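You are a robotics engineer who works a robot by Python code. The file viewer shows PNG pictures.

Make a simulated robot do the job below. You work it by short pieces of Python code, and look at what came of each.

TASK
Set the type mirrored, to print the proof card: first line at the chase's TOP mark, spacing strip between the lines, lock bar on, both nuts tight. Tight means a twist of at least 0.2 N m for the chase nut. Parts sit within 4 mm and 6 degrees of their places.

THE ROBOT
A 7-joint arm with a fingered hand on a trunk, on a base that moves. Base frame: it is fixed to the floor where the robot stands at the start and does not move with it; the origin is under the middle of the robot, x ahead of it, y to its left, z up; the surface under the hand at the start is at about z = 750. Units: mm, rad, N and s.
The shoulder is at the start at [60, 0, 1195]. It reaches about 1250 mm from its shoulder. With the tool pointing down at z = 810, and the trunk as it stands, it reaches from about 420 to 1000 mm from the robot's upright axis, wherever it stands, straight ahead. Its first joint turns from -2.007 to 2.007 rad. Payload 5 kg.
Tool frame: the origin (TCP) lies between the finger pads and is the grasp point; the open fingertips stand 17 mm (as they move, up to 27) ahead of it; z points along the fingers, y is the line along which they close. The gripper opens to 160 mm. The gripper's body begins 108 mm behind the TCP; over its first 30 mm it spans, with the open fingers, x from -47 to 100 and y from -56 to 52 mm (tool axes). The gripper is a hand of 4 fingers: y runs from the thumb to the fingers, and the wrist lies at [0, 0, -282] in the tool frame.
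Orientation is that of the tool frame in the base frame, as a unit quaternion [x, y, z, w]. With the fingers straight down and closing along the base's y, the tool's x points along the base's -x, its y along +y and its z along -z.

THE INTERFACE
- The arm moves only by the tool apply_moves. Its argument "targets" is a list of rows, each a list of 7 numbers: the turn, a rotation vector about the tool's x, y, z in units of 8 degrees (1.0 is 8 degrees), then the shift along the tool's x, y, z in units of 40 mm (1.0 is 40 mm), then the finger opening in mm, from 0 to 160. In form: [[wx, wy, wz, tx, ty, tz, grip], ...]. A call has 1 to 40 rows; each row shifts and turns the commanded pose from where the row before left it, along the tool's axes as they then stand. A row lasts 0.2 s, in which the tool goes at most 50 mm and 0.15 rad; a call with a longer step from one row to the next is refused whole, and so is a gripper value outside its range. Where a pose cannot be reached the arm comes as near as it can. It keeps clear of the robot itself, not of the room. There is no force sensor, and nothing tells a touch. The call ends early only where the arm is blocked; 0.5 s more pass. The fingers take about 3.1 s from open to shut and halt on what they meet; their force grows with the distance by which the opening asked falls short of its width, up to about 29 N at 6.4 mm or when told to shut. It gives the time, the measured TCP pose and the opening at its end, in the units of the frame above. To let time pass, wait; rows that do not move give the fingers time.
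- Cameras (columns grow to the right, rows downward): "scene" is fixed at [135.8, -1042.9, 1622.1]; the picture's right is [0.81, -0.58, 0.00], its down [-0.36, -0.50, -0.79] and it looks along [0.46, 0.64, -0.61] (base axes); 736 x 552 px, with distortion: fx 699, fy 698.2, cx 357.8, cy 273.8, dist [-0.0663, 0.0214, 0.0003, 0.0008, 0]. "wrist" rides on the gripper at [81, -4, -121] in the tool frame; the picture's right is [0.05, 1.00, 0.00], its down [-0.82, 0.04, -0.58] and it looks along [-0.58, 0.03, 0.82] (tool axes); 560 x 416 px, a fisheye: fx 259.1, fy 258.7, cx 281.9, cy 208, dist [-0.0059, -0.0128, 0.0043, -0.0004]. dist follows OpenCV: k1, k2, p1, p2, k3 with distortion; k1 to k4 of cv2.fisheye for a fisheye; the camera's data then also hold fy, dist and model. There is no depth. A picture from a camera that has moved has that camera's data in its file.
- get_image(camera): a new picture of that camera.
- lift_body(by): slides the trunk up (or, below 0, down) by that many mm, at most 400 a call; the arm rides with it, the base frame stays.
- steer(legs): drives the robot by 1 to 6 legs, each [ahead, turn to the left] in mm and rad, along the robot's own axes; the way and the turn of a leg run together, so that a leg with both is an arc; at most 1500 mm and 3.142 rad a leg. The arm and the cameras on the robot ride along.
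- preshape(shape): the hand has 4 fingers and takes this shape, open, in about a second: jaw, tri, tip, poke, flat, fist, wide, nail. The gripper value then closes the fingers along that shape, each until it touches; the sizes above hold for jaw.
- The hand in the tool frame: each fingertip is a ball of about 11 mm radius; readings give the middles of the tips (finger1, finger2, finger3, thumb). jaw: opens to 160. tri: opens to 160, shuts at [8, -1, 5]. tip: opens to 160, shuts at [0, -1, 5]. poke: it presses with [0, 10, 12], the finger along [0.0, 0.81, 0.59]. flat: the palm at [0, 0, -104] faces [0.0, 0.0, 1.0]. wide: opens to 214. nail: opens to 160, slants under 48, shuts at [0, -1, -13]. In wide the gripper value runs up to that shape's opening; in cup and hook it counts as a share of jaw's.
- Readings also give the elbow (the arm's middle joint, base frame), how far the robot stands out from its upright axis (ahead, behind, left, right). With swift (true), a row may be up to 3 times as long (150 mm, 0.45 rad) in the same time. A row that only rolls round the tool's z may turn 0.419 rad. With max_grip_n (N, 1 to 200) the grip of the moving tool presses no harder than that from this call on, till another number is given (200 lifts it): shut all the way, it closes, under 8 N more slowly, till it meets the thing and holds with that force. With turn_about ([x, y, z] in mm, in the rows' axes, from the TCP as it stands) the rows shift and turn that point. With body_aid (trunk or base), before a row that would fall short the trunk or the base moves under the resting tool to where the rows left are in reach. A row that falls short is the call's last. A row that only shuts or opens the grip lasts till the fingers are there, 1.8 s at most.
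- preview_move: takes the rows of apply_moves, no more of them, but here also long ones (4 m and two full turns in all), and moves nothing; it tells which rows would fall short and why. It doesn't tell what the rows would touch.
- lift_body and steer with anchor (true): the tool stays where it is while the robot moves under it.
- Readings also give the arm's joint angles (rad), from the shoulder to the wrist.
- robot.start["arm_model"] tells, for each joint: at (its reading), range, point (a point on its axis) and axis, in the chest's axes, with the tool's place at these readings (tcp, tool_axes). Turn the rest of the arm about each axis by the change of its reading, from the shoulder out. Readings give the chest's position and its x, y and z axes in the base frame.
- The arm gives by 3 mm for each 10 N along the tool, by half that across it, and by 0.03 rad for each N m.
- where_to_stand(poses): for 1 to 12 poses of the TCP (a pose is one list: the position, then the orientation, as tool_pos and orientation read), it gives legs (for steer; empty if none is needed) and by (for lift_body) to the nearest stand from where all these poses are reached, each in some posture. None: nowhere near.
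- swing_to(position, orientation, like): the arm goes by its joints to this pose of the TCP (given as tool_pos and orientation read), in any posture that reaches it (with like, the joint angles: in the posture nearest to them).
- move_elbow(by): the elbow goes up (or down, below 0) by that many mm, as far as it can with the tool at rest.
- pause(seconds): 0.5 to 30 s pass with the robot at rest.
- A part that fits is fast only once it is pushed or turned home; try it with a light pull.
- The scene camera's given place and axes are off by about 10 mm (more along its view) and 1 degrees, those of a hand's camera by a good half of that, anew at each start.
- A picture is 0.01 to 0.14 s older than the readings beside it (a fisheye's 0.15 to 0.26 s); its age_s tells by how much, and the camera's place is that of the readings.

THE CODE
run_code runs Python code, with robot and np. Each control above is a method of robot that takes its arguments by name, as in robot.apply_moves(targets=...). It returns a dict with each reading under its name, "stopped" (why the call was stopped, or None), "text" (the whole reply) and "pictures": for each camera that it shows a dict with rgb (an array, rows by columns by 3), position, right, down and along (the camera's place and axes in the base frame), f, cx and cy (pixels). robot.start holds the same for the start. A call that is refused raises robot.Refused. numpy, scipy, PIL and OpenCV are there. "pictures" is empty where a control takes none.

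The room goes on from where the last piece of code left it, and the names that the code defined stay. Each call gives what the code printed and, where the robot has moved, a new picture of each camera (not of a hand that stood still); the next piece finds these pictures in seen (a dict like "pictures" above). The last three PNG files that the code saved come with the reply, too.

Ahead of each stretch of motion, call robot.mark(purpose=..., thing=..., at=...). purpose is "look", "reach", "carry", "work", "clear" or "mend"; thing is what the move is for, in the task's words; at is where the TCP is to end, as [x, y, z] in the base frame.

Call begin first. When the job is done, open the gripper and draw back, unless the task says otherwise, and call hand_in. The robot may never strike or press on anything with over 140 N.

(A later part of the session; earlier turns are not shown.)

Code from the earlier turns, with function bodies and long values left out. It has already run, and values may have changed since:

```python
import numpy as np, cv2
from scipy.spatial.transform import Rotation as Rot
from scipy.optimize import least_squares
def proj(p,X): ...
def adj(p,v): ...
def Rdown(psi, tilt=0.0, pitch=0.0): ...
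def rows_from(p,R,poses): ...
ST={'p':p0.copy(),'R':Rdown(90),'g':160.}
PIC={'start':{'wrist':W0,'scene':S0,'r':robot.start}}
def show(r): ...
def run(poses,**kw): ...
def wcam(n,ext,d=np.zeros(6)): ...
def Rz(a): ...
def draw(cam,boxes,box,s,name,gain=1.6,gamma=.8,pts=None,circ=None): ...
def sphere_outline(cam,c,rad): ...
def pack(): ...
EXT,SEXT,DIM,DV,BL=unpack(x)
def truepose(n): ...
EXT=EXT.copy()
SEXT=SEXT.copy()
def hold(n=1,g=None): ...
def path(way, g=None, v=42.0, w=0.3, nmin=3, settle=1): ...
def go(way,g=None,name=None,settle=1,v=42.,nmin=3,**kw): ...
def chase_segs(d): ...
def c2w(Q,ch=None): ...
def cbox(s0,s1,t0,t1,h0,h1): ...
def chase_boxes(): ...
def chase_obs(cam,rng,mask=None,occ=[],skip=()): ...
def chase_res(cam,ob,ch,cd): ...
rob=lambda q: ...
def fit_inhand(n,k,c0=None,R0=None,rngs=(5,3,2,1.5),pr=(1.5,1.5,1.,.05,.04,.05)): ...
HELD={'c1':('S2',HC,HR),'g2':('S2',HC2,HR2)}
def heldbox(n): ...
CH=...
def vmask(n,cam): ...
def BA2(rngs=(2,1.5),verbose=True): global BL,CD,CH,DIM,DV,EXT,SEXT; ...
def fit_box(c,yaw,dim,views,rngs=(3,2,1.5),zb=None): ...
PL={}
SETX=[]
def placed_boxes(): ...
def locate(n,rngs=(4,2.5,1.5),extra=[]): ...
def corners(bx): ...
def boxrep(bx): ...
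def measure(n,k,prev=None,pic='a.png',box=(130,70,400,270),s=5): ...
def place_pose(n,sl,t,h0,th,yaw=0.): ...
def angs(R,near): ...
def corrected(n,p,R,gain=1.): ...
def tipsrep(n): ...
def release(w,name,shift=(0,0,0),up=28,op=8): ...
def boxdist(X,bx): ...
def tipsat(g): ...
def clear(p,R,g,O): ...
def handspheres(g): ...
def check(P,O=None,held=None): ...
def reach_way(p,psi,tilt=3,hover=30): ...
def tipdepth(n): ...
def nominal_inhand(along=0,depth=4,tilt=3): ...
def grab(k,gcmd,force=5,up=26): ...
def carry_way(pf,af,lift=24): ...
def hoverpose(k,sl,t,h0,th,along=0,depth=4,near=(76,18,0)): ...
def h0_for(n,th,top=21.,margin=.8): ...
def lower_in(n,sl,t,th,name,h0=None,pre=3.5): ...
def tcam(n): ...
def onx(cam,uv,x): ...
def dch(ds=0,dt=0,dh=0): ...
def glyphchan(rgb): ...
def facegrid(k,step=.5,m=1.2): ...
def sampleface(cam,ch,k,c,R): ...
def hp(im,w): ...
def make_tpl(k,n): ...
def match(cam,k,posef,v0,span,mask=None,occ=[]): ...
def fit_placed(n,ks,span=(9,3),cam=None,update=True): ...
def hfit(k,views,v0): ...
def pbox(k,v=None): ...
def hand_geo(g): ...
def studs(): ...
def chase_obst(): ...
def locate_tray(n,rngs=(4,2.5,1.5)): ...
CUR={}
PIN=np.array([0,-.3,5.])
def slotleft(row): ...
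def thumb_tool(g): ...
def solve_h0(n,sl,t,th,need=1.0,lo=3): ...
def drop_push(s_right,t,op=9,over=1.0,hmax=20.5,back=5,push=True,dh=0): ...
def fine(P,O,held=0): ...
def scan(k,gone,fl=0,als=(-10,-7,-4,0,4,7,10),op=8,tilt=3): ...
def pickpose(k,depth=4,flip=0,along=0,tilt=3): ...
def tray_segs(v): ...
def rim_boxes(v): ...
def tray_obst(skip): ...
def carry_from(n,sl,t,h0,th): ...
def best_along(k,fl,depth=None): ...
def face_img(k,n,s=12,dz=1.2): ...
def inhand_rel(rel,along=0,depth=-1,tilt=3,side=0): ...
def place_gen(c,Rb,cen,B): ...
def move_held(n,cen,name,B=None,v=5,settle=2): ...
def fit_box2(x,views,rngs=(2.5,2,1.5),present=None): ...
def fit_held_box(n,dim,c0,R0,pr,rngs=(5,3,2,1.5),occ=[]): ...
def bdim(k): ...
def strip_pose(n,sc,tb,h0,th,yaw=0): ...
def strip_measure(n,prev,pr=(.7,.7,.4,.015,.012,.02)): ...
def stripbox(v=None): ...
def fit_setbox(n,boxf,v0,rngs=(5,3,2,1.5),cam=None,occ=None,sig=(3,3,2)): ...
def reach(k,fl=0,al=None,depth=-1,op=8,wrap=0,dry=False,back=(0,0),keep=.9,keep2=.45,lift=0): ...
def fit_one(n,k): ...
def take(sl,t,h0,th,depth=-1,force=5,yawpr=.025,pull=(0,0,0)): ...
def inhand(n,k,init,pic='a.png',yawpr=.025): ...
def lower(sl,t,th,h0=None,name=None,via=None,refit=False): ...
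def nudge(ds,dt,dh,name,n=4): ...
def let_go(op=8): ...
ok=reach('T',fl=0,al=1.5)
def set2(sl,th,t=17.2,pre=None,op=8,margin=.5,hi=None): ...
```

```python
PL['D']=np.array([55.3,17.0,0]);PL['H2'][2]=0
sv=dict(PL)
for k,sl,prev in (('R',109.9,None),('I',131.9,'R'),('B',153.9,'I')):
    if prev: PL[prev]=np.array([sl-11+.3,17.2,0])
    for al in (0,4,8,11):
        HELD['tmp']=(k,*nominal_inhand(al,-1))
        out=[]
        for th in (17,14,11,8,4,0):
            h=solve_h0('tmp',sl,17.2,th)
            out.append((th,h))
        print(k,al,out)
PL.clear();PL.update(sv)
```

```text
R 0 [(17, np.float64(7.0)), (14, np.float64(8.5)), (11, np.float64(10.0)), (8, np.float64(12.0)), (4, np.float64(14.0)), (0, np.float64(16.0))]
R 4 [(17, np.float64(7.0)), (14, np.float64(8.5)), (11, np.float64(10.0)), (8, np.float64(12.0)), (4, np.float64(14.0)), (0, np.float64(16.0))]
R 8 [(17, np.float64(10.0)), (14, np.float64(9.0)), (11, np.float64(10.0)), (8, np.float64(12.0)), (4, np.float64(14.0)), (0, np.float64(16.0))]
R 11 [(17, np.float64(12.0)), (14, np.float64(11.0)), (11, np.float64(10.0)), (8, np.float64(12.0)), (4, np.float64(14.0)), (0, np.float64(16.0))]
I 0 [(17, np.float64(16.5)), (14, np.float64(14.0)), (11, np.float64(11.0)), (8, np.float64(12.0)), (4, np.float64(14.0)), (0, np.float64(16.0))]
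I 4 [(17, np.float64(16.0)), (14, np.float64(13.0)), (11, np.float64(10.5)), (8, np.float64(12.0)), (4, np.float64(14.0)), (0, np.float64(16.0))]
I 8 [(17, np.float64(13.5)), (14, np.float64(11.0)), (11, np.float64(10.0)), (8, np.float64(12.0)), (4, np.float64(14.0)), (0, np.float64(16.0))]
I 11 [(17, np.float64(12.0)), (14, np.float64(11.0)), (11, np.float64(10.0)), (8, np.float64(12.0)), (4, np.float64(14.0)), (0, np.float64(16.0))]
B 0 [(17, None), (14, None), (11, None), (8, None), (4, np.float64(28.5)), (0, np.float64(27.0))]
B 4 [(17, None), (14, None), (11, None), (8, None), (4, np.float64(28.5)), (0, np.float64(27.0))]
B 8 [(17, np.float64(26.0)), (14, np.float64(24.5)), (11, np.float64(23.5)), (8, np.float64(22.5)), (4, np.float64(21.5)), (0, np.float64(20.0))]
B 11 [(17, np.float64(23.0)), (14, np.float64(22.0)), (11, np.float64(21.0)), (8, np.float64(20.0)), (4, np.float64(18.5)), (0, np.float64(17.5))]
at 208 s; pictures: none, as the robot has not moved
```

```python
ok=reach('R',fl=0,al=0);print(ok)
if ok: print(take(slotleft(2)+3,17.2,17,15))
```

```text
R along 0 psi 87 rows 13 {'stamp': 52, 'card': 96, 'wall': 173} {'rim0': 42, 'B': 54, 'nut0': 57, 'O': 59, 'stamp': 67} | {'F:B': 5.8, 'T:rim0': 30.8, 'T:nut0': 32.8, 'T:B': 47.0} | {'T:T': 20.6, 'T:H2': 23.2, 'T:x0': 25.3, 'T:D': 26.1}
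t 210.7 pos [ 810.5 -149.5  779.9] err [-1.2 -1.5 -1.3] rerr [-0.01  0.21 -0.32] psi 86.6 g 30.0 stop None 
 tips [[30.2, 122.0, -11.9], [0.1, 25.0, 5.9], [-30.0, 124.8, -15.0], [0.1, -28.5, 4.2]] q [0.738, 1.285, 0.89, 1.44, -1.065, 0.949, -1.084]
refit [-0.2  0.1 -2.3]
pts 135 DV [-0.3 -0.4 -1. ] true-want [-0.2 -2.1 -1.1] tips in block [[-1.1, 23.1, 0.2], [0.9, -30.3, -0.9]]
True
rows 13 {'stamp': 54, 'card': 97, 'wall': 173} {'T': 29, 'H2': 30, 'D': 31, 'A2': 31, 'Y2': 31} {'F:T': 10.1, 'T:x0': 12.1, 'T:bot': 14.3, 'T:studB': 17.1}
grip 20.5
t 214.9 pos [ 690.  -457.9  797.4] err [ 1.1 -1.8 -3.7] rerr [-0.02  0.   -0.16] psi 76.0 g 20.5 stop None 
 tips [[29.9, 105.8, -0.1], [-0.6, 19.1, 5.7], [-30.7, 100.9, 1.1], [0.0, -21.3, 3.3]] q [1.239, 1.398, 1.014, 1.269, -0.855, 1.091, -1.593]
Rc dev [-0.4  0.9 -0.6] [-0.3 -1.7 -0.7] DV [1.  0.2 0.2] true-cmd [ 1.4  0.6 -1.9] tips [[1.2, 18.9, -0.1], [0.1, -21.6, 0.4]]
   centre [123.1  19.1  29.5] yaw 0.1 pitch -1.8 roll 15.3 | s 109.8..130.9 t 3.4..35.4 low 16.0
   {'F:T': 8.2, 'T:x0': 10.7, 'T:bot': 14.7, 'T:floor': 15.4}
True
at 215 s; pictures: scene, wrist, b.png, a.png
```

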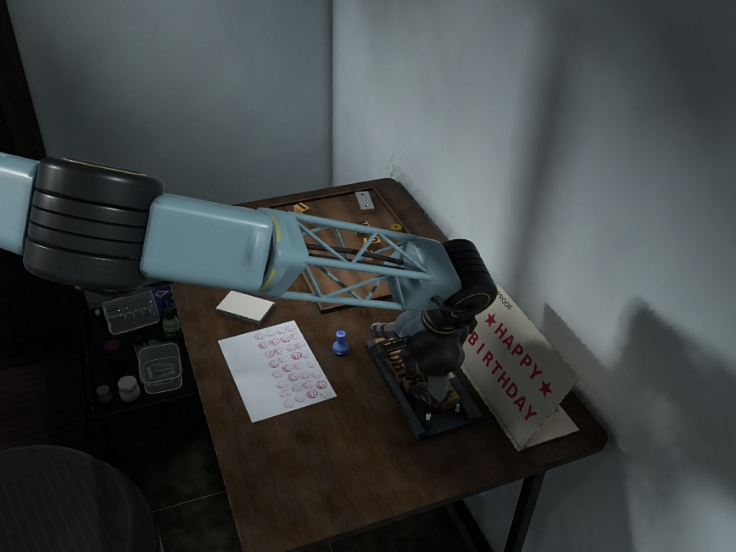

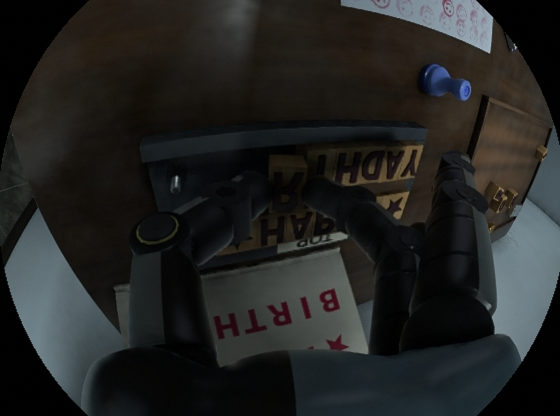

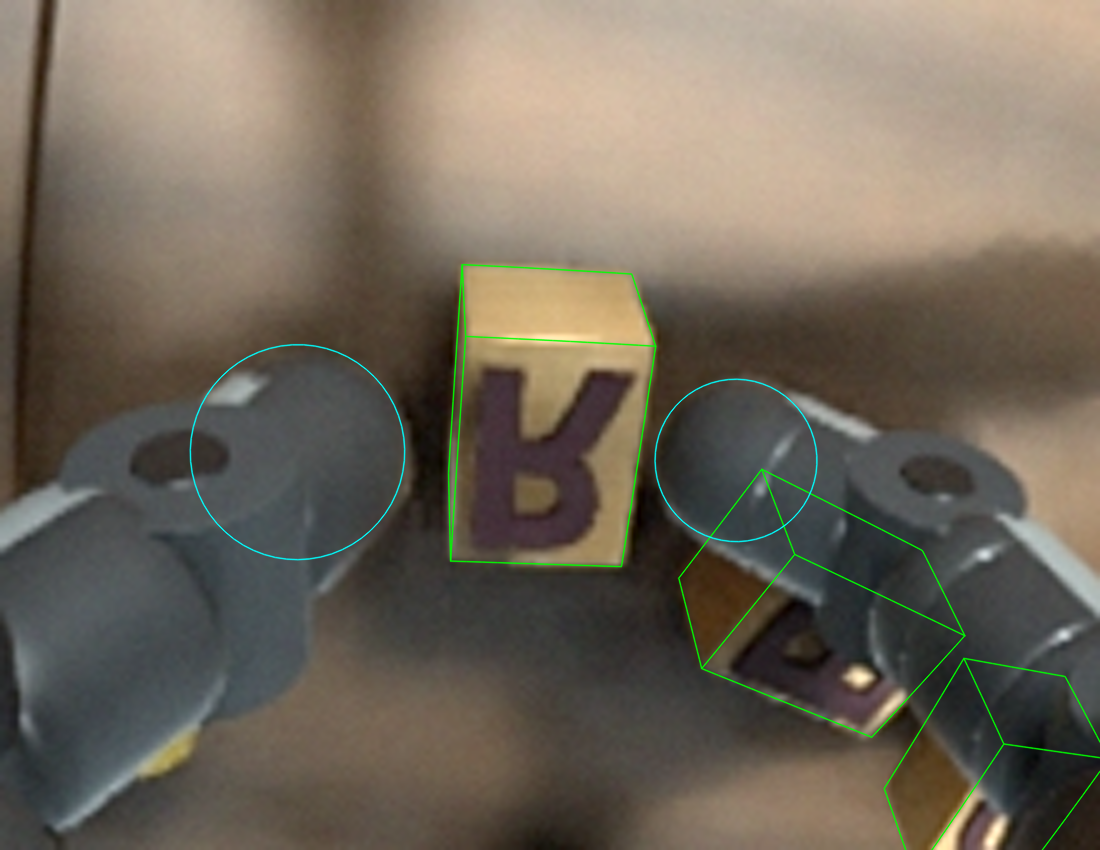

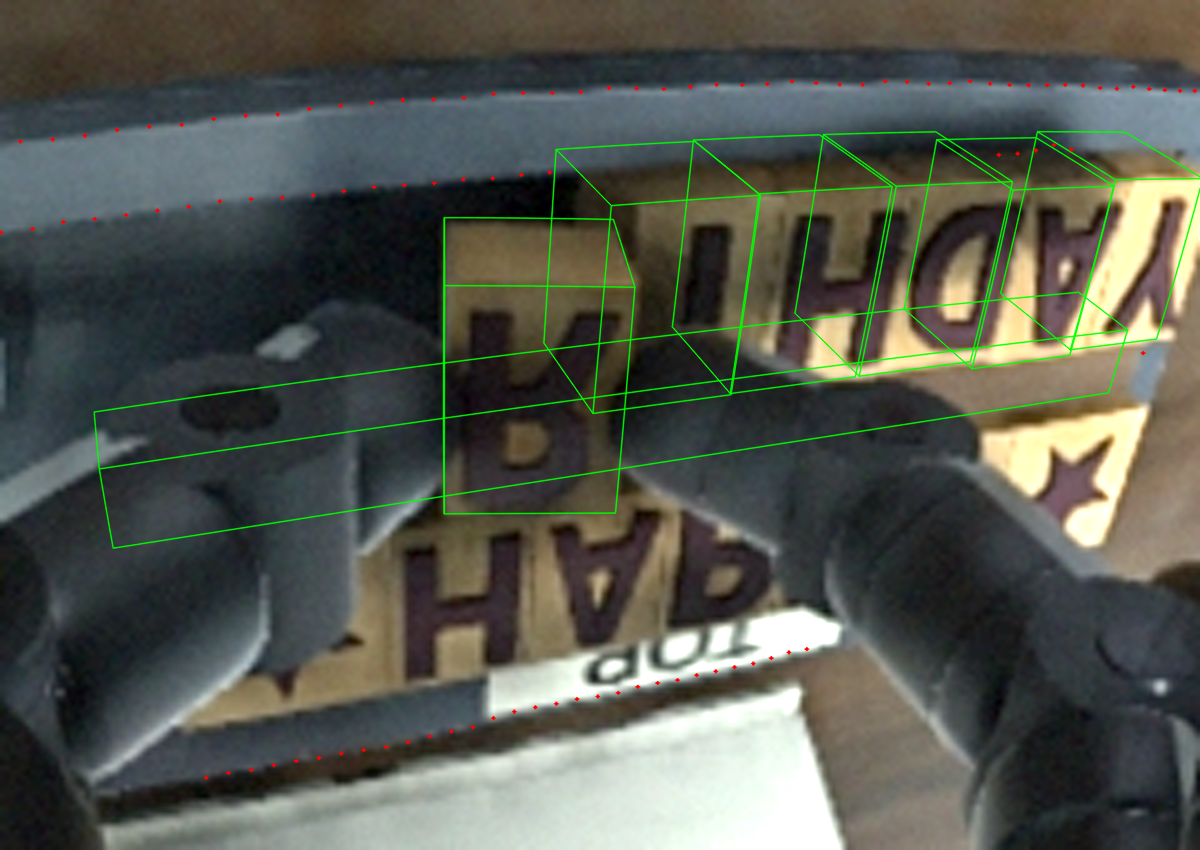

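```python
print(bdim('strip'))
print(set2(110.0,16,pre=2.2,hi=15.5))
```

```text
[177.5857814   13.64295384  14.98659124]
t 216.6 pos [ 688.2 -456.4  792.4] err [ 0.8 -0.2 -2.2] rerr [0.04 0.1  0.02] psi 75.5 g 16.9 stop None 
 tips [[29.9, 105.8, -0.1], [-0.9, 17.1, 5.1], [-29.9, 100.0, 2.3], [0.4, -20.1, 3.7]] q [1.225, 1.412, 1.009, 1.237, -0.84, 1.127, -1.604]
h0 10.0 centre [126.4  16.2  23.4] yaw 0.1 pitch -0.0 roll 16.0 | s 113.0..134.0 t 0.3..32.1 low 10.3 {'F:T': 2.3, 'T:studB': 8.1, 'T:x0': 8.7, 'T:floor': 9.0}
  R s 110.8..132.6 t 14.9 yaw 4.6  ncc 0.82 seen 1.00
  T s 89.2..111.1 t 17.5 yaw -3.2  ncc 0.83 seen 0.53
  H2 s 66.9..88.7 t 17.3 yaw -1.1  ncc 0.78 seen 0.60
  D s 45.0..66.8 t 17.4 yaw 3.5  ncc 0.83 seen 0.84
  A2 s 22.3..44.1 t 18.2 yaw 1.1  ncc 0.84 seen 1.00
  Y2 s 0.6..22.4 t 17.1 yaw 0.3  ncc 0.87 seen 1.00
True
at 218 s; pictures: scene, wrist, a.png
```

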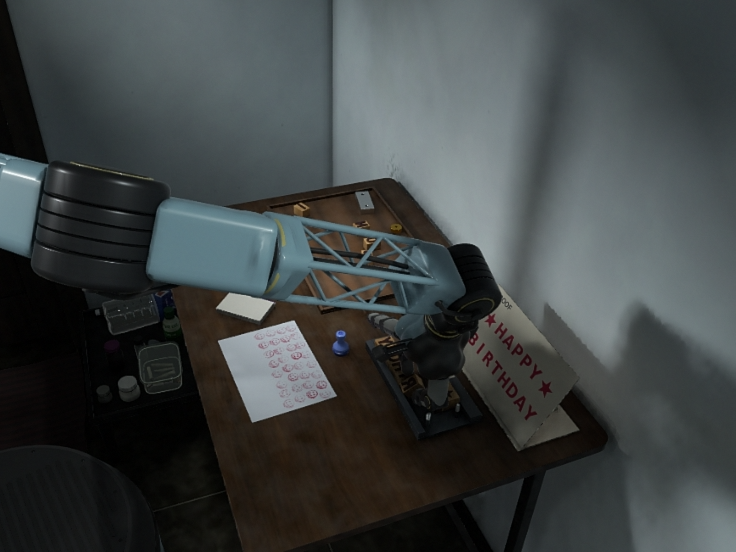

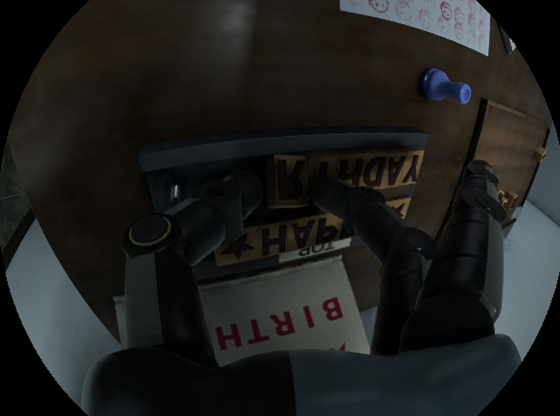

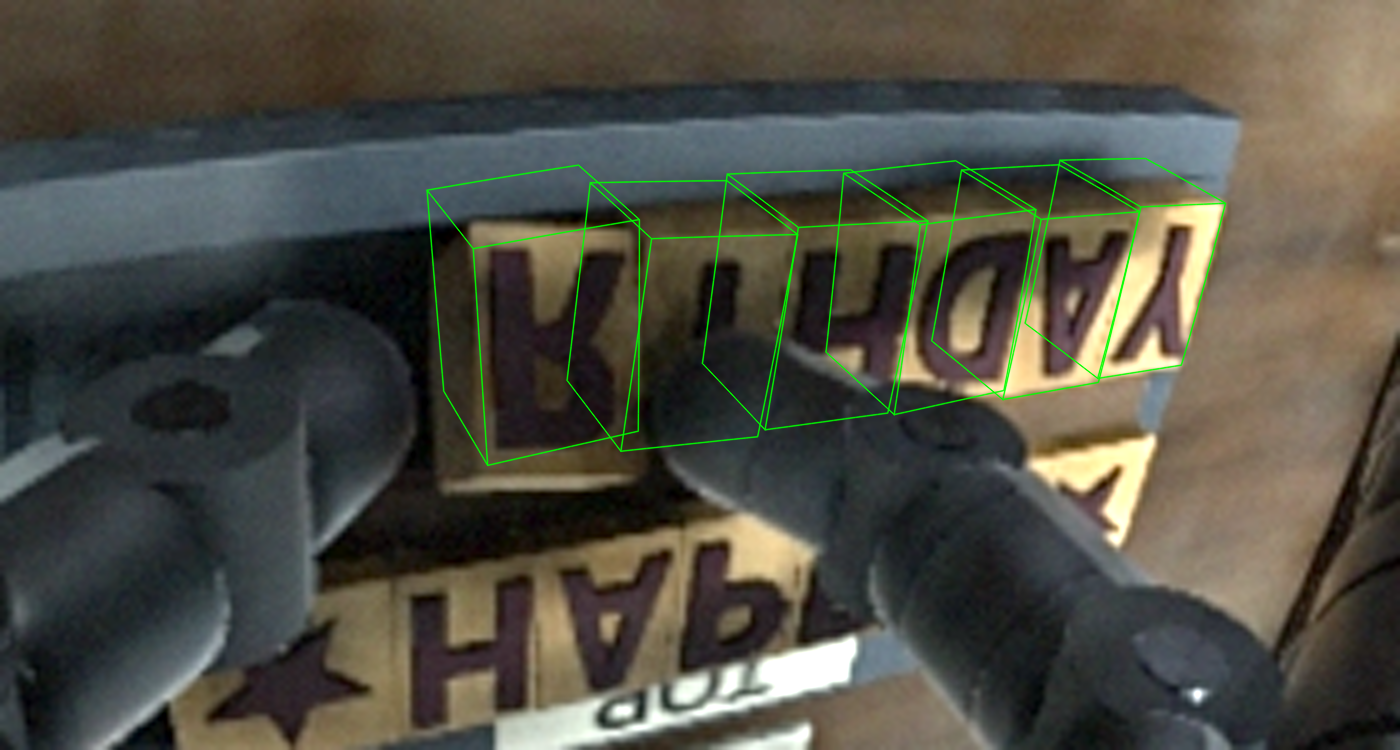

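```python
r=robot.get_image(camera='wrist');print(r.keys())
im=r['pictures']['wrist']['rgb'];sc=robot.get_image(camera='scene')['pictures']['scene']['rgb']
from PIL import Image
def big(im,box,s,gain=3):
    a=np.clip(im[box[1]:box[3],box[0]:box[2]].astype(float)*gain,0,255).astype(np.uint8);return cv2.resize(a,None,fx=s,fy=s,interpolation=cv2.INTER_CUBIC)
box=(220,120,360,240)
Image.fromarray(np.hstack([big(PIC['Rd']['wrist']['rgb'],box,5),big(im,box,5)])).save('a.png')
Image.fromarray(big(sc,(350,320,490,445),8,2.5)).save('b.png')
```

```text
dict_keys(['stopped', 'text', 'taken', 'pictures'])
at 218 s; pictures: a.png, b.png
```

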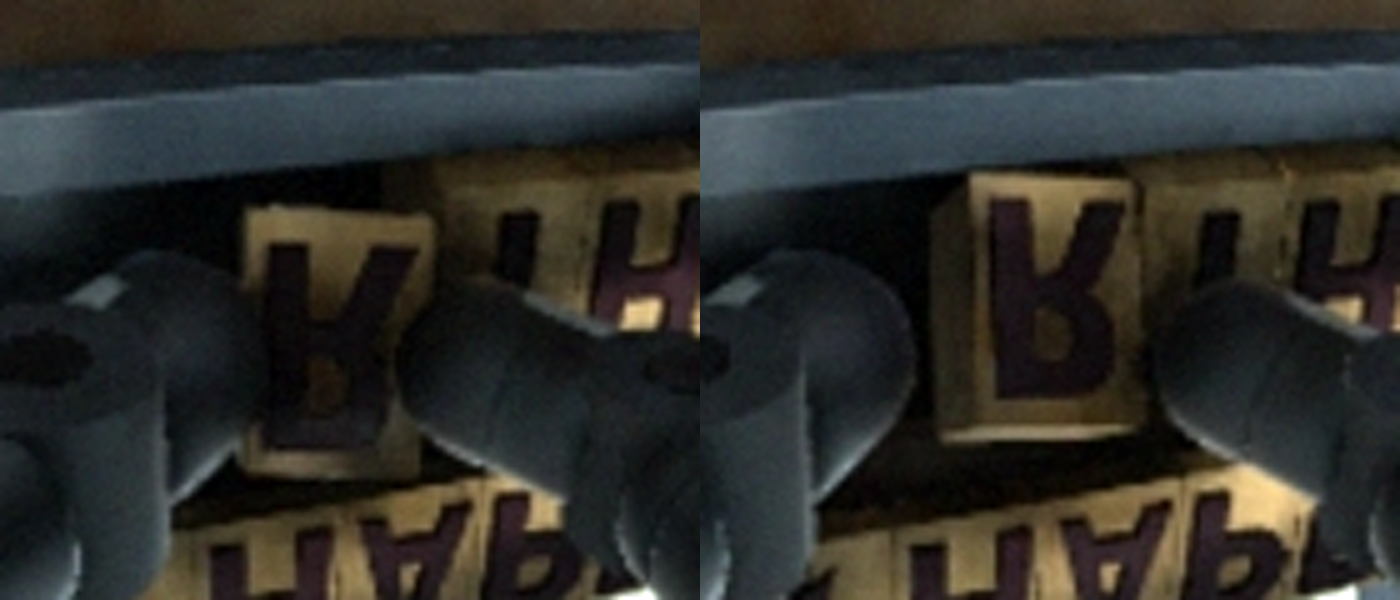

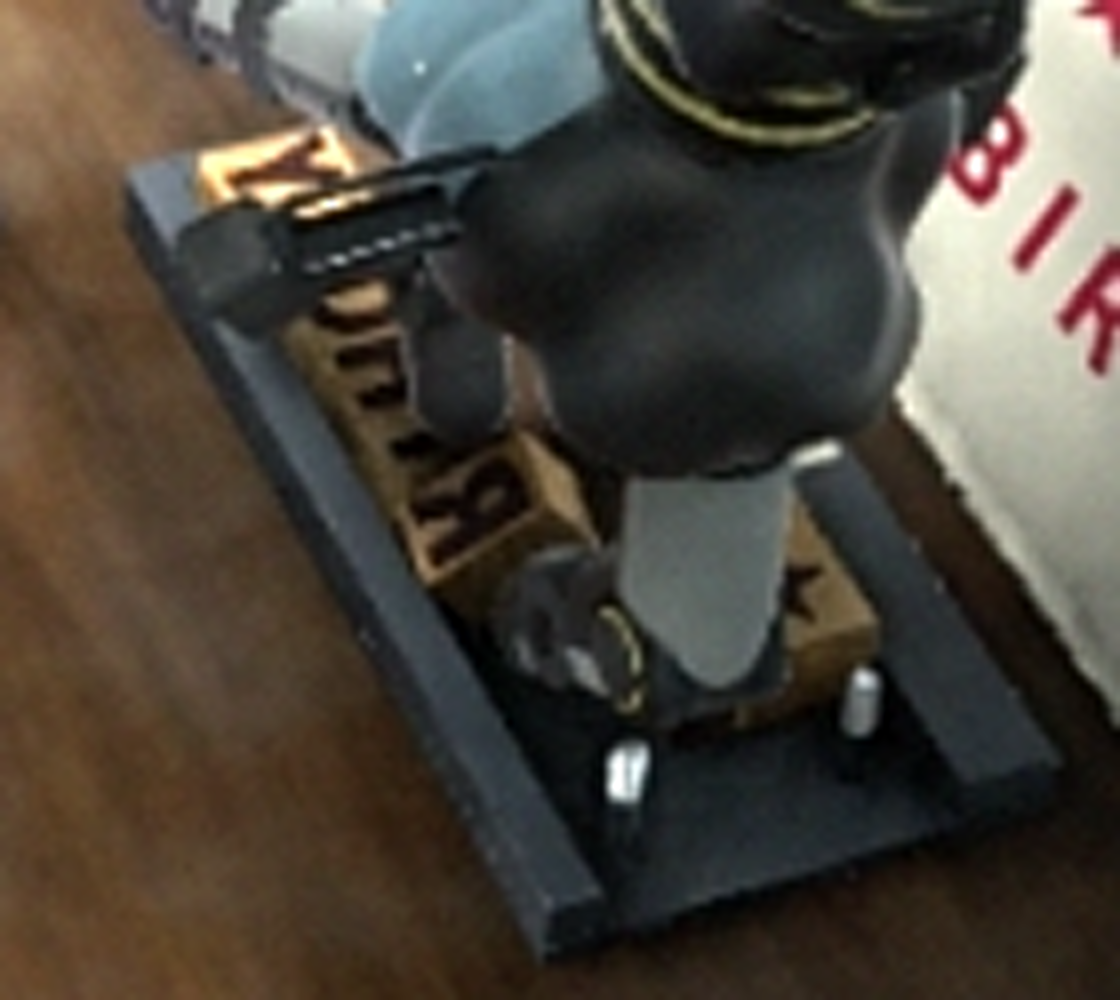

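```python
def freebox(k,v):
    return c2w(v[:3]),Rz(CH[3])@Rot.from_euler('ZYX',v[3:6],degrees=True).as_matrix(),bdim(k)
n='Rp';camw=wcam(n,EXT,DV[n]);cams=adj(PIC[n]['scene'],SEXT)
# hand-picked corners in the wrist picture (5x crop from (220,120), right half)
px=lambda x,y:np.array([220+(x-700+.5)/5-.5,120+(y+.5)/5-.5])
d=bdim('R');print(d)
obs=[((-.5,-.5,.5),px(970,174)),((-.5,.5,.5),px(1135,180)),((.5,-.5,.5),px(976,427)),((.5,-.5,-.5),px(942,440)),((-.5,-.5,-.5),px(932,207)),((.5,.5,.5),px(1146,424))]
ps=lambda x,y:np.array([350+(x+.5)/8-.5,320+(y+.5)/8-.5])
obs2=[((-.5,-.5,.5),ps(430,584)),((.5,-.5,.5),ps(552,503)),((.5,.5,.5),ps(523,428)),((.5,-.5,-.5),ps(598,545))]
def res(v,ws=1):
    c,R,d=freebox('R',v)
    return np.r_[np.concatenate([proj(camw,(c+R@(np.array(u)*d))[None])[0]-q for u,q in obs]),ws*np.concatenate([proj(cams,(c+R@(np.array(u)*d))[None])[0]-q for u,q in obs2])]
for ws in (0,1):
    o=least_squares(res,[122,16,17,0,-28,0],args=(ws,));print(o.x.round(1),o.fun.round(1));print(corners(freebox('R',o.x)).round(1))
VR=o.x
draw(camw,[freebox('R',VR)]+SETX,(220,120,360,240),8,'a.png',gain=3)
draw(cams,[freebox('R',VR)]+SETX,(380,350,460,420),12,'b.png',gain=2.5)
print(tipsrep('Rp'),tipsrep('Rd'),tipsrep('Rc'))
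```

```text
[31.75 21.85 20.95]
[124.   18.6  18.8  -9.5 -35.4   6.2] [-0.2 -0.3 -0.1 -0.2  0.3  0.3 -0.3 -0.5  0.3  0.5  0.   0.2 -0.   0.   0.   0.  -0.  -0.   0.   0. ]
[[110.9  13.1   2.1]
 [115.2  38.6  20.4]
 [132.6  10.9   0.1]
 [136.8  36.4  18.5]
 [111.2   0.8  19. ]
 [115.5  26.4  37.4]
 [132.9  -1.4  17.1]
 [137.1  24.1  35.5]]
[124.1  18.6  18.9  -9.3 -35.3   6. ] [-0.1 -0.2 -0.  -0.2  0.4  0.5 -0.3 -0.4  0.3  0.6  0.1  0.3 -0.6  0.3  0.1  0.6 -0.5 -0.1  0.2  0.4]
[[111.   13.    2.2]
 [115.2  38.6  20.5]
 [132.7  10.8   0.3]
 [136.9  36.4  18.7]
 [111.3   0.8  19.2]
 [115.4  26.4  37.6]
 [132.9  -1.4  17.4]
 [137.1  24.2  35.7]]
[[19.0, -10.9, 91.0], [105.2, 16.6, 40.3], [17.2, 48.0, 90.5], [155.6, 15.5, 24.8]] [[30.8, -12.0, 72.9], [113.2, 17.6, 38.5], [35.6, 47.6, 66.8], [148.8, 16.0, 28.0]] [[27.0, -10.7, 77.0], [107.7, 19.7, 44.5], [31.4, 49.9, 74.3], [146.8, 19.1, 34.3]]
at 218 s; pictures: a.png, b.png
```

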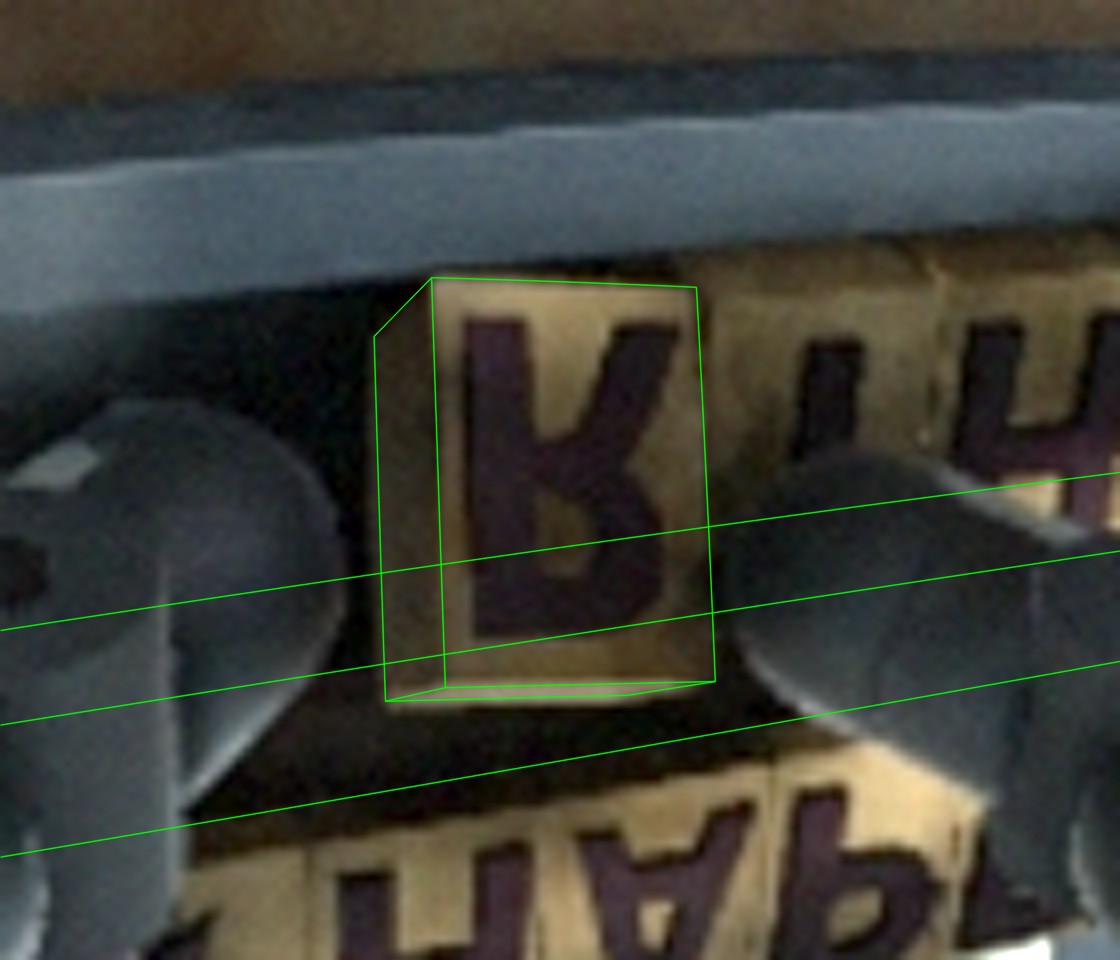

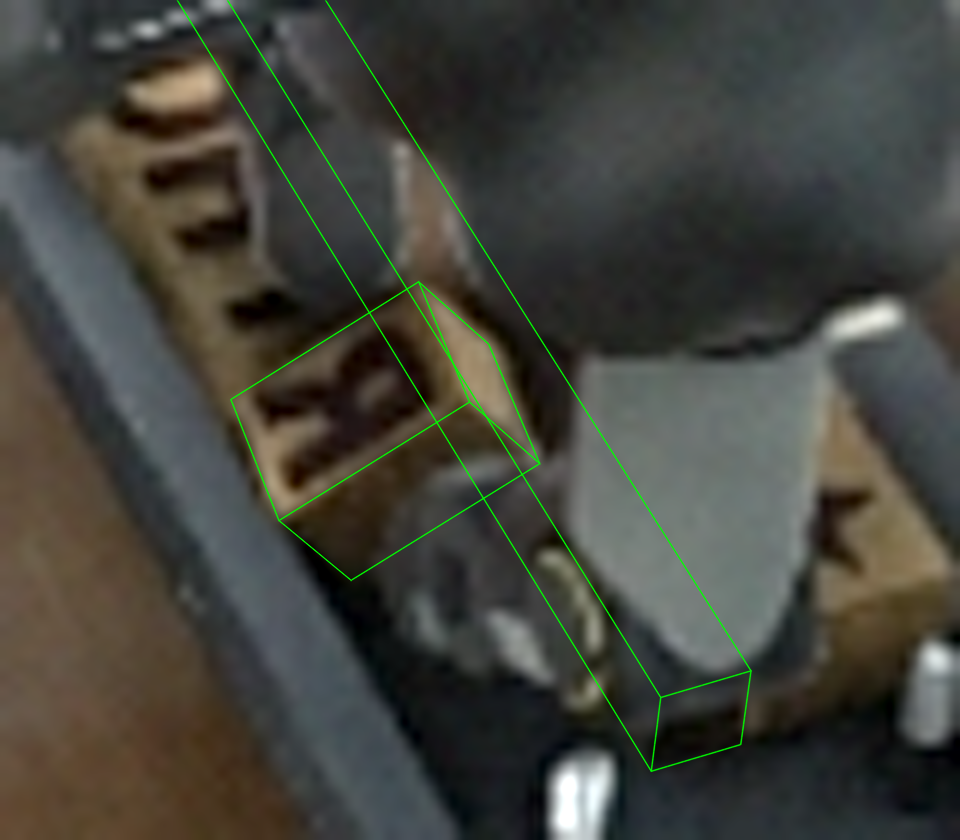

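```python
PL.pop('R',None)
for k,s in (('Y2',11.3),('A2',33.2),('D',55.3),('H2',77.4),('T',99.6)): PL[k]=np.array([s,PL[k][1],0])
c,Rb,d=freebox('R',VR)
def regrip_pose(x,up,beta,tilt):
    Rrel=Rot.from_euler('y',beta,degrees=True).as_matrix()@Rdown(90,tilt)
    R=Rb@Rrel;p=c+Rb@[x,0,10.5+up]-R@PIN
    return p,R
O=chase_obst()
for x,up,beta,tilt in ((11,2,12,3),(11,1.5,12,5),(10.5,1,12,7),(11,1,5,6),(11,1,20,6)):
    p,R=regrip_pose(x,up,beta,tilt);HELD['tmp']=('R',R.T@(c-p),R.T@Rb)
    print(x,up,beta,tilt,angs(R,ST['ang']).round(1),fine([(p,R,30),(p,R,19)],O),check([(p,R,30)],{'floor':cbox(-200,500,-200,100,-20,-5.7)}),[(th,solve_h0('tmp',110.3,17.2,th)) for th in (14,11,8)])
    print('   ',[np.round(Rb.T@(p+R@np.array(t)-c)-[0,0,10.5],1).tolist() for t in ((0,19,5.7),(0,-22,3.6))])
```

```text
11 2 12 3 [68.3  8.4 23.3] {'F:T': -0.1, 'T:x0': 7.1, 'F:H2': 8.1, 'F:x0': 10.0} {'floor': 26, 'stamp': 29, 'card': 97, 'wall': 235} [(14, np.float64(10.0)), (11, np.float64(9.5)), (8, np.float64(11.5))]
    [[11.1, 19.3, 2.3], [11.1, -21.7, 2.3]]
11 1.5 12 5 [68.3 10.4 23.3] {'F:T': 0.2, 'T:x0': 5.9, 'F:H2': 8.2, 'F:x0': 10.3} {'floor': 25, 'stamp': 29, 'card': 96, 'wall': 236} [(14, np.float64(11.0)), (11, np.float64(10.0)), (8, np.float64(11.0))]
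    [[11.2, 19.3, 2.5], [10.9, -21.7, 1.0]]
10.5 1 12 7 [68.3 12.4 23.3] {'F:T': 0.2, 'T:x0': 5.1, 'F:H2': 8.2, 'F:x0': 10.4} {'floor': 23, 'stamp': 30, 'card': 95, 'wall': 238} [(14, np.float64(12.0)), (11, np.float64(11.0)), (8, np.float64(10.5))]
    [[10.8, 19.2, 2.6], [10.2, -21.7, -0.2]]
11 1 5 6 [67.5 11.7 30.3] {'F:T': 0.4, 'T:x0': 4.1, 'F:H2': 8.3, 'F:x0': 10.2} {'floor': 24, 'stamp': 27, 'card': 95, 'wall': 241} [(14, np.float64(12.0)), (11, np.float64(11.0)), (8, np.float64(11.0))]
    [[11.1, 19.3, 2.3], [10.9, -21.7, 0.1]]
11 1 20 6 [69.1 11.1 15.3] {'F:T': 0.1, 'T:x0': 6.9, 'F:H2': 8.2, 'F:x0': 9.6} {'floor': 24, 'stamp': 34, 'card': 95, 'wall': 232} [(14, np.float64(12.0)), (11, np.float64(11.0)), (8, np.float64(11.0))]
    [[11.5, 19.3, 2.2], [10.7, -21.7, 0.2]]
at 218 s; pictures: none, as the robot has not moved
```

```python
p,R=regrip_pose(11.5,1.8,12,5);RG=(p,R);print(fine([(p,R,30),(p,R,19)],O))
pc,Rc=corrected('Rp',p,R);a=angs(Rc,ST['ang'])
P=path([(pc+[0,0,1.0],*a)],30,v=8,nmin=4);print(len(P),fine([(q-(ST['p']-truepose('Rp')[0]),Q,g) for q,Q,g in P],dict(O,R=freebox('R',VR))),check(P))
pv=robot.preview_move(targets=rows_from(ST['p'],ST['R'],P))['text'];print(pv)
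if pv.startswith('every'):
    robot.mark(purpose='mend',thing='R type block',at=p.tolist())
    r=go([(pc+[0,0,1.0],*a)],30,name='Rm',v=8,nmin=4)
    SETX.append(freebox('R',VR));ob=locate('Rm');SETX.pop()
    pt,Rt=truepose('Rm');print(DV['Rm'][:3].round(1),'true-want',(pt-p).round(1),tipsrep('Rm'),[np.round(Rb.T@(pt+Rt@np.array(r['fingertips'][i])-c)-[0,0,10.5],1).tolist() for i in(1,3)],fine([(pt,Rt,30),(pt,Rt,19)],O))
    cam=wcam('Rm',EXT,DV['Rm']);draw(cam,[freebox('R',VR),pbox('T')],(190,100,400,260),6,'a.png',gain=3,pts=ob[2],circ=[sphere_outline(cam,pt+Rt@np.array(r['fingertips'][i]),a) for i,a in((1,10),(3,13))])
```

```text
{'F:T': 0.7, 'T:x0': 5.9, 'F:H2': 8.6, 'F:x0': 10.7}
8 {'F:R': 1.6, 'F:T': 2.6, 'T:R': 2.9, 'T:studB': 6.3} {'stamp': 30, 'card': 96, 'wall': 222}
every row is in reach
fingertips at the last pose, as now bent (base frame): [[696.0, -327.0, 816.0], [700.0, -429.0, 795.0], [747.0, -347.0, 841.0], [684.0, -478.0, 788.0]]
t 219.9 pos [ 691.  -453.4  794.8] err [ 0.6 -1.7 -3. ] rerr [ 0.28 -0.05  0.18] psi 72.6 g 31.0 stop None 
 tips [[30.3, 124.6, -14.8], [0.2, 25.3, 6.1], [-29.9, 124.2, -15.1], [0.8, -27.4, 4.6]] q [1.3, 1.192, 0.815, 1.695, -1.194, 0.382, -1.124]
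[ 0.2 -0.1  0.4] true-want [-0.2 -0.3  0.2] [[1.9, -7.1, 62.6], [100.7, 22.5, 38.9], [9.9, 47.6, 86.3], [152.7, 17.9, 31.3]] [[11.6, 25.2, 3.2], [10.3, -27.4, 0.2]] {'F:T': 0.9, 'T:x0': 6.1, 'F:H2': 9.0, 'F:x0': 10.9}
at 220 s; pictures: scene, wrist, a.png
```

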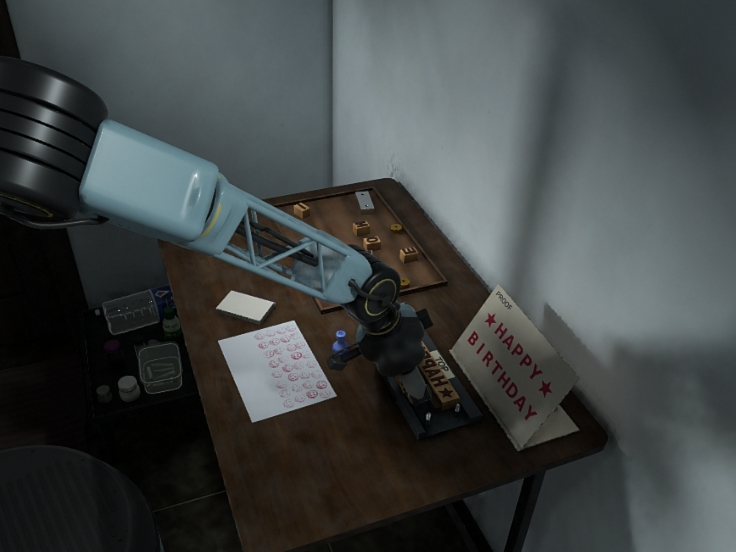

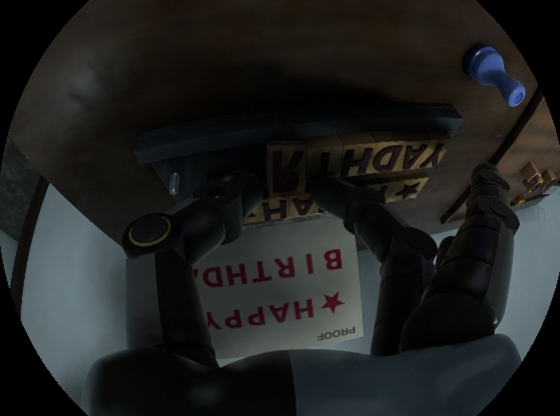

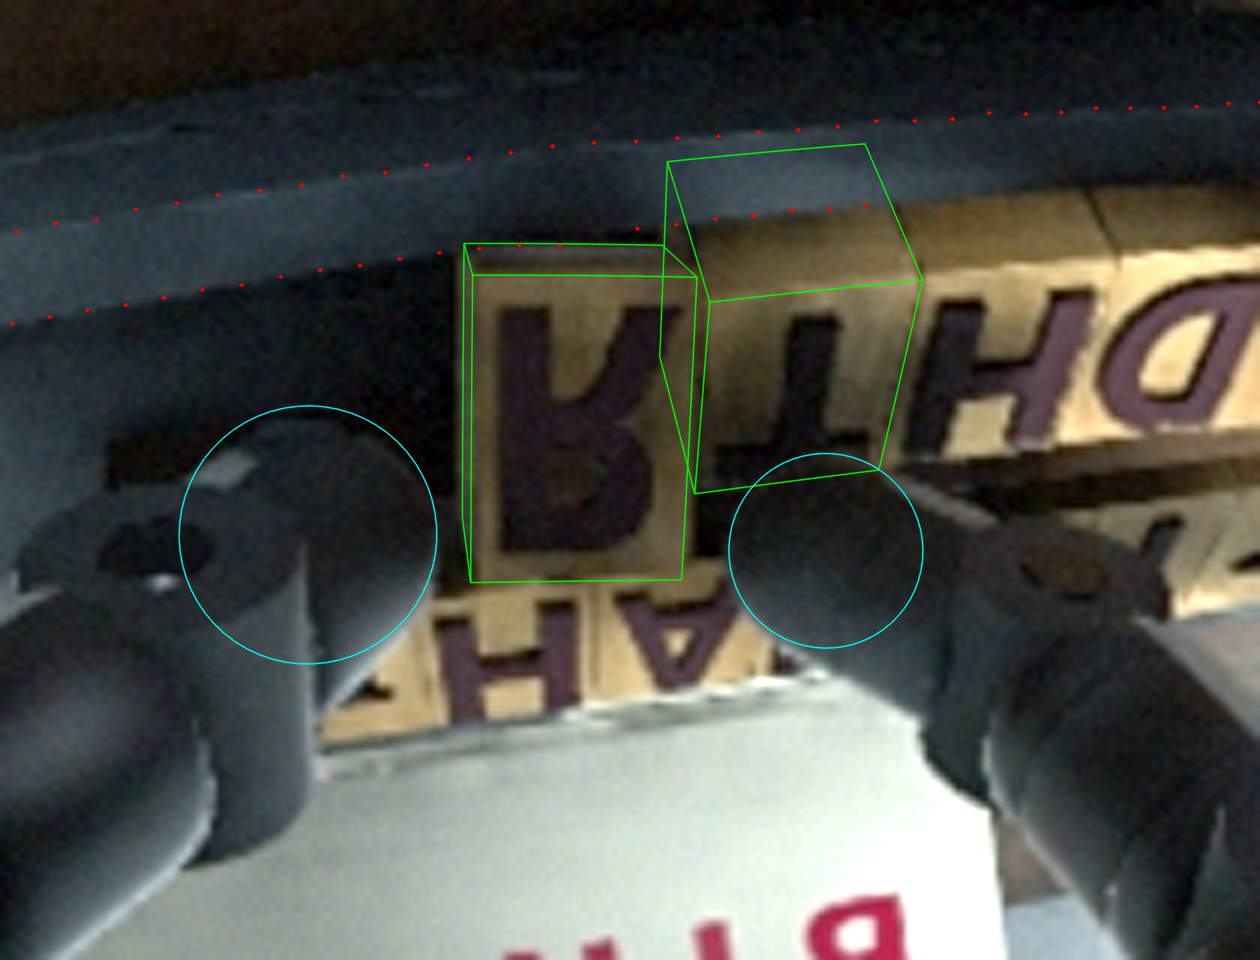

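```python
pt,Rt=truepose('Rm');HELD['Rm']=('R',Rt.T@(c-pt),Rt.T@Rb)
pf,Rf=corrected('Rm',*place_pose('Rm',113.5,16.8,18.5,11));af=angs(Rf,ST['ang']);print(af,ST['ang'],pf-ST['p'])
a0=np.array(ST['ang']);way=[(ST['p']+dch(1,0,5),*(a0+(af-a0)*.1)),(pf,*af)]
P=path(way,16.85,v=10);off=ST['p']-pt
for q,Q,g in P[::2]:
    C=corners((q-off+Q@HELD['Rm'][1],Q@HELD['Rm'][2],d));print(C[:4].round(1).tolist())
print(check(P,held=22))
r=run(hold(1,16.85),max_grip_n=6);print(r['grip_width'])
if r['grip_width']>17.6:
    r=go(way,16.85,name='Rn',v=10);inhand('Rn','R',HELD['Rm'][1:],yawpr=.04);CUR['last']='Rn'
else: show(r)
```

```text
[ 78.43841753  16.15605596 -11.7930233 ] [68.26520815 10.2889905  23.31465219] [ 9.69491376 -6.11132452  7.54772697]
[[111.3, 12.2, 4.7], [115.4, 38.1, 22.5], [133.0, 10.1, 2.7], [137.1, 36.0, 20.6]]
[[112.2, 6.0, 11.3], [115.4, 34.9, 24.2], [133.9, 4.8, 8.6], [137.1, 33.7, 21.5]]
[[113.0, 1.9, 17.0], [114.6, 33.0, 23.2], [134.6, 1.5, 13.5], [136.2, 32.6, 19.7]]
[[113.5, 1.1, 21.9], [113.7, 32.8, 22.7], [134.9, 1.0, 17.8], [135.2, 32.7, 18.6]]
[[113.5, 1.1, 22.5], [113.6, 32.8, 22.6], [135.0, 1.0, 18.4], [135.0, 32.8, 18.5]]
{'stamp': 32, 'card': 90, 'wall': 153}
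21.6
t 223.2 pos [ 699.3 -458.7  803.5] err [-0.8 -0.9 -1.9] rerr [ 0.07 -0.14  0.03] psi 75.1 g 20.9 stop None 
 tips [[30.3, 95.8, 4.4], [0.1, 18.5, 6.1], [-29.8, 93.8, 5.0], [-0.2, -21.5, 3.2]] q [1.075, 1.426, 0.948, 1.021, -0.794, 1.358, -1.642]
Rn dev [-0.2  0.5  1.1] [-2.3 -0.7 -1.5] DV [-0.3 -2.1  0.5] true-cmd [-0.2 -3.2 -1.5] tips [[12.0, 18.3, 2.6], [11.6, -21.8, 3.7]]
   centre [126.   17.3  30.8] yaw 0.7 pitch -1.3 roll 13.5 | s 112.8..134.4 t 1.5..33.6 low 17.7
   {'T:x0': 7.2, 'F:T': 11.6, 'T:S1': 13.2, 'T:H1': 13.5}
at 223 s; pictures: scene, wrist, a.png
```

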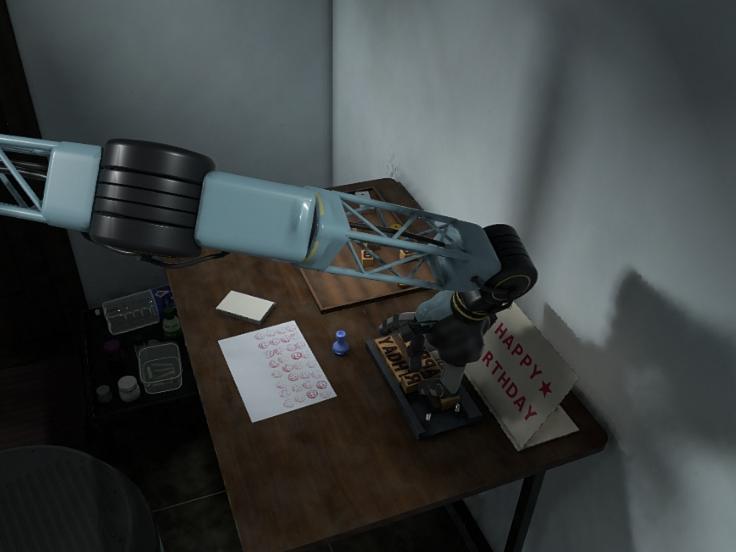

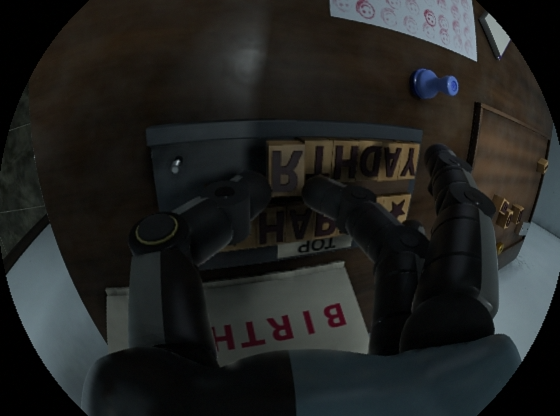

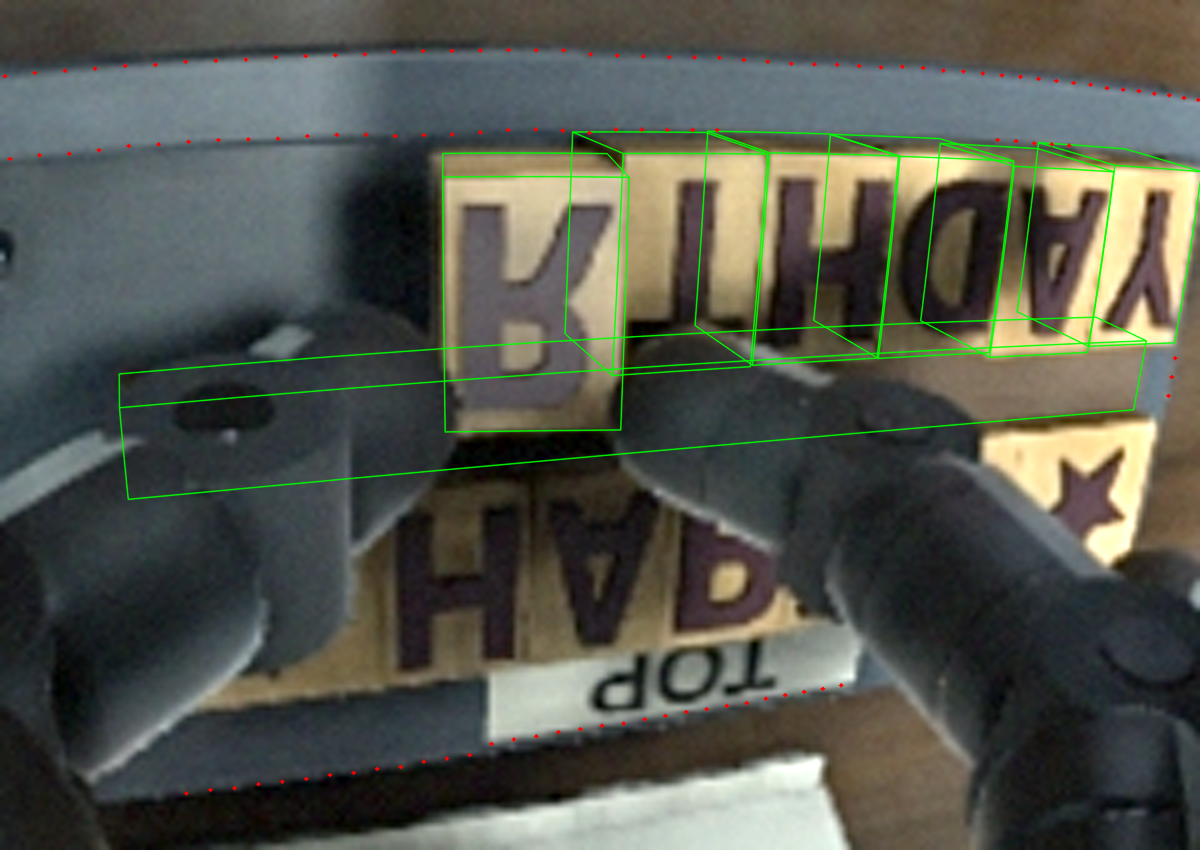

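```python
n='Rn';k,c0,R0=HELD[n];camw=wcam(n,EXT,DV[n])
px=lambda x,y:np.array([180+(x+.5)/5-.5,110+(y+.5)/5-.5])
Ra=Rot.from_euler('x',3.5,degrees=True).as_matrix()
for sg in (1,-1):
    R1=R0@Rot.from_euler('x',3.5*sg,degrees=True).as_matrix();c1=c0+R0@[0,0,10.5]-R1@[0,0,10.5]
    c_,R_,v=fit_inhand(n,k,c1,R1,rngs=(2,1.5,1.2),pr=(.7,1.,.7,.04,.03,.04));HELD['Rn']=(k,c_,R_);print(sg,boxrep(heldbox(n)[0]),tipdepth(n))
draw(camw,heldbox(n),(240,120,340,210),10,'a.png',gain=2.5)
```

```text
1 centre [125.5  17.6  30. ] yaw 1.7 pitch -1.4 roll 16.4 | s 111.6..133.4 t 1.5..34.0 low 16.5 [[12.1, 18.4, 2.6], [10.9, -21.6, 5.8]]
-1 centre [127.   17.3  30.5] yaw 0.3 pitch -2.1 roll 8.5 | s 114.6..136.3 t 1.7..33.6 low 18.0 [[12.2, 18.1, 4.1], [12.0, -21.9, 1.7]]
at 223 s; pictures: a.png
```

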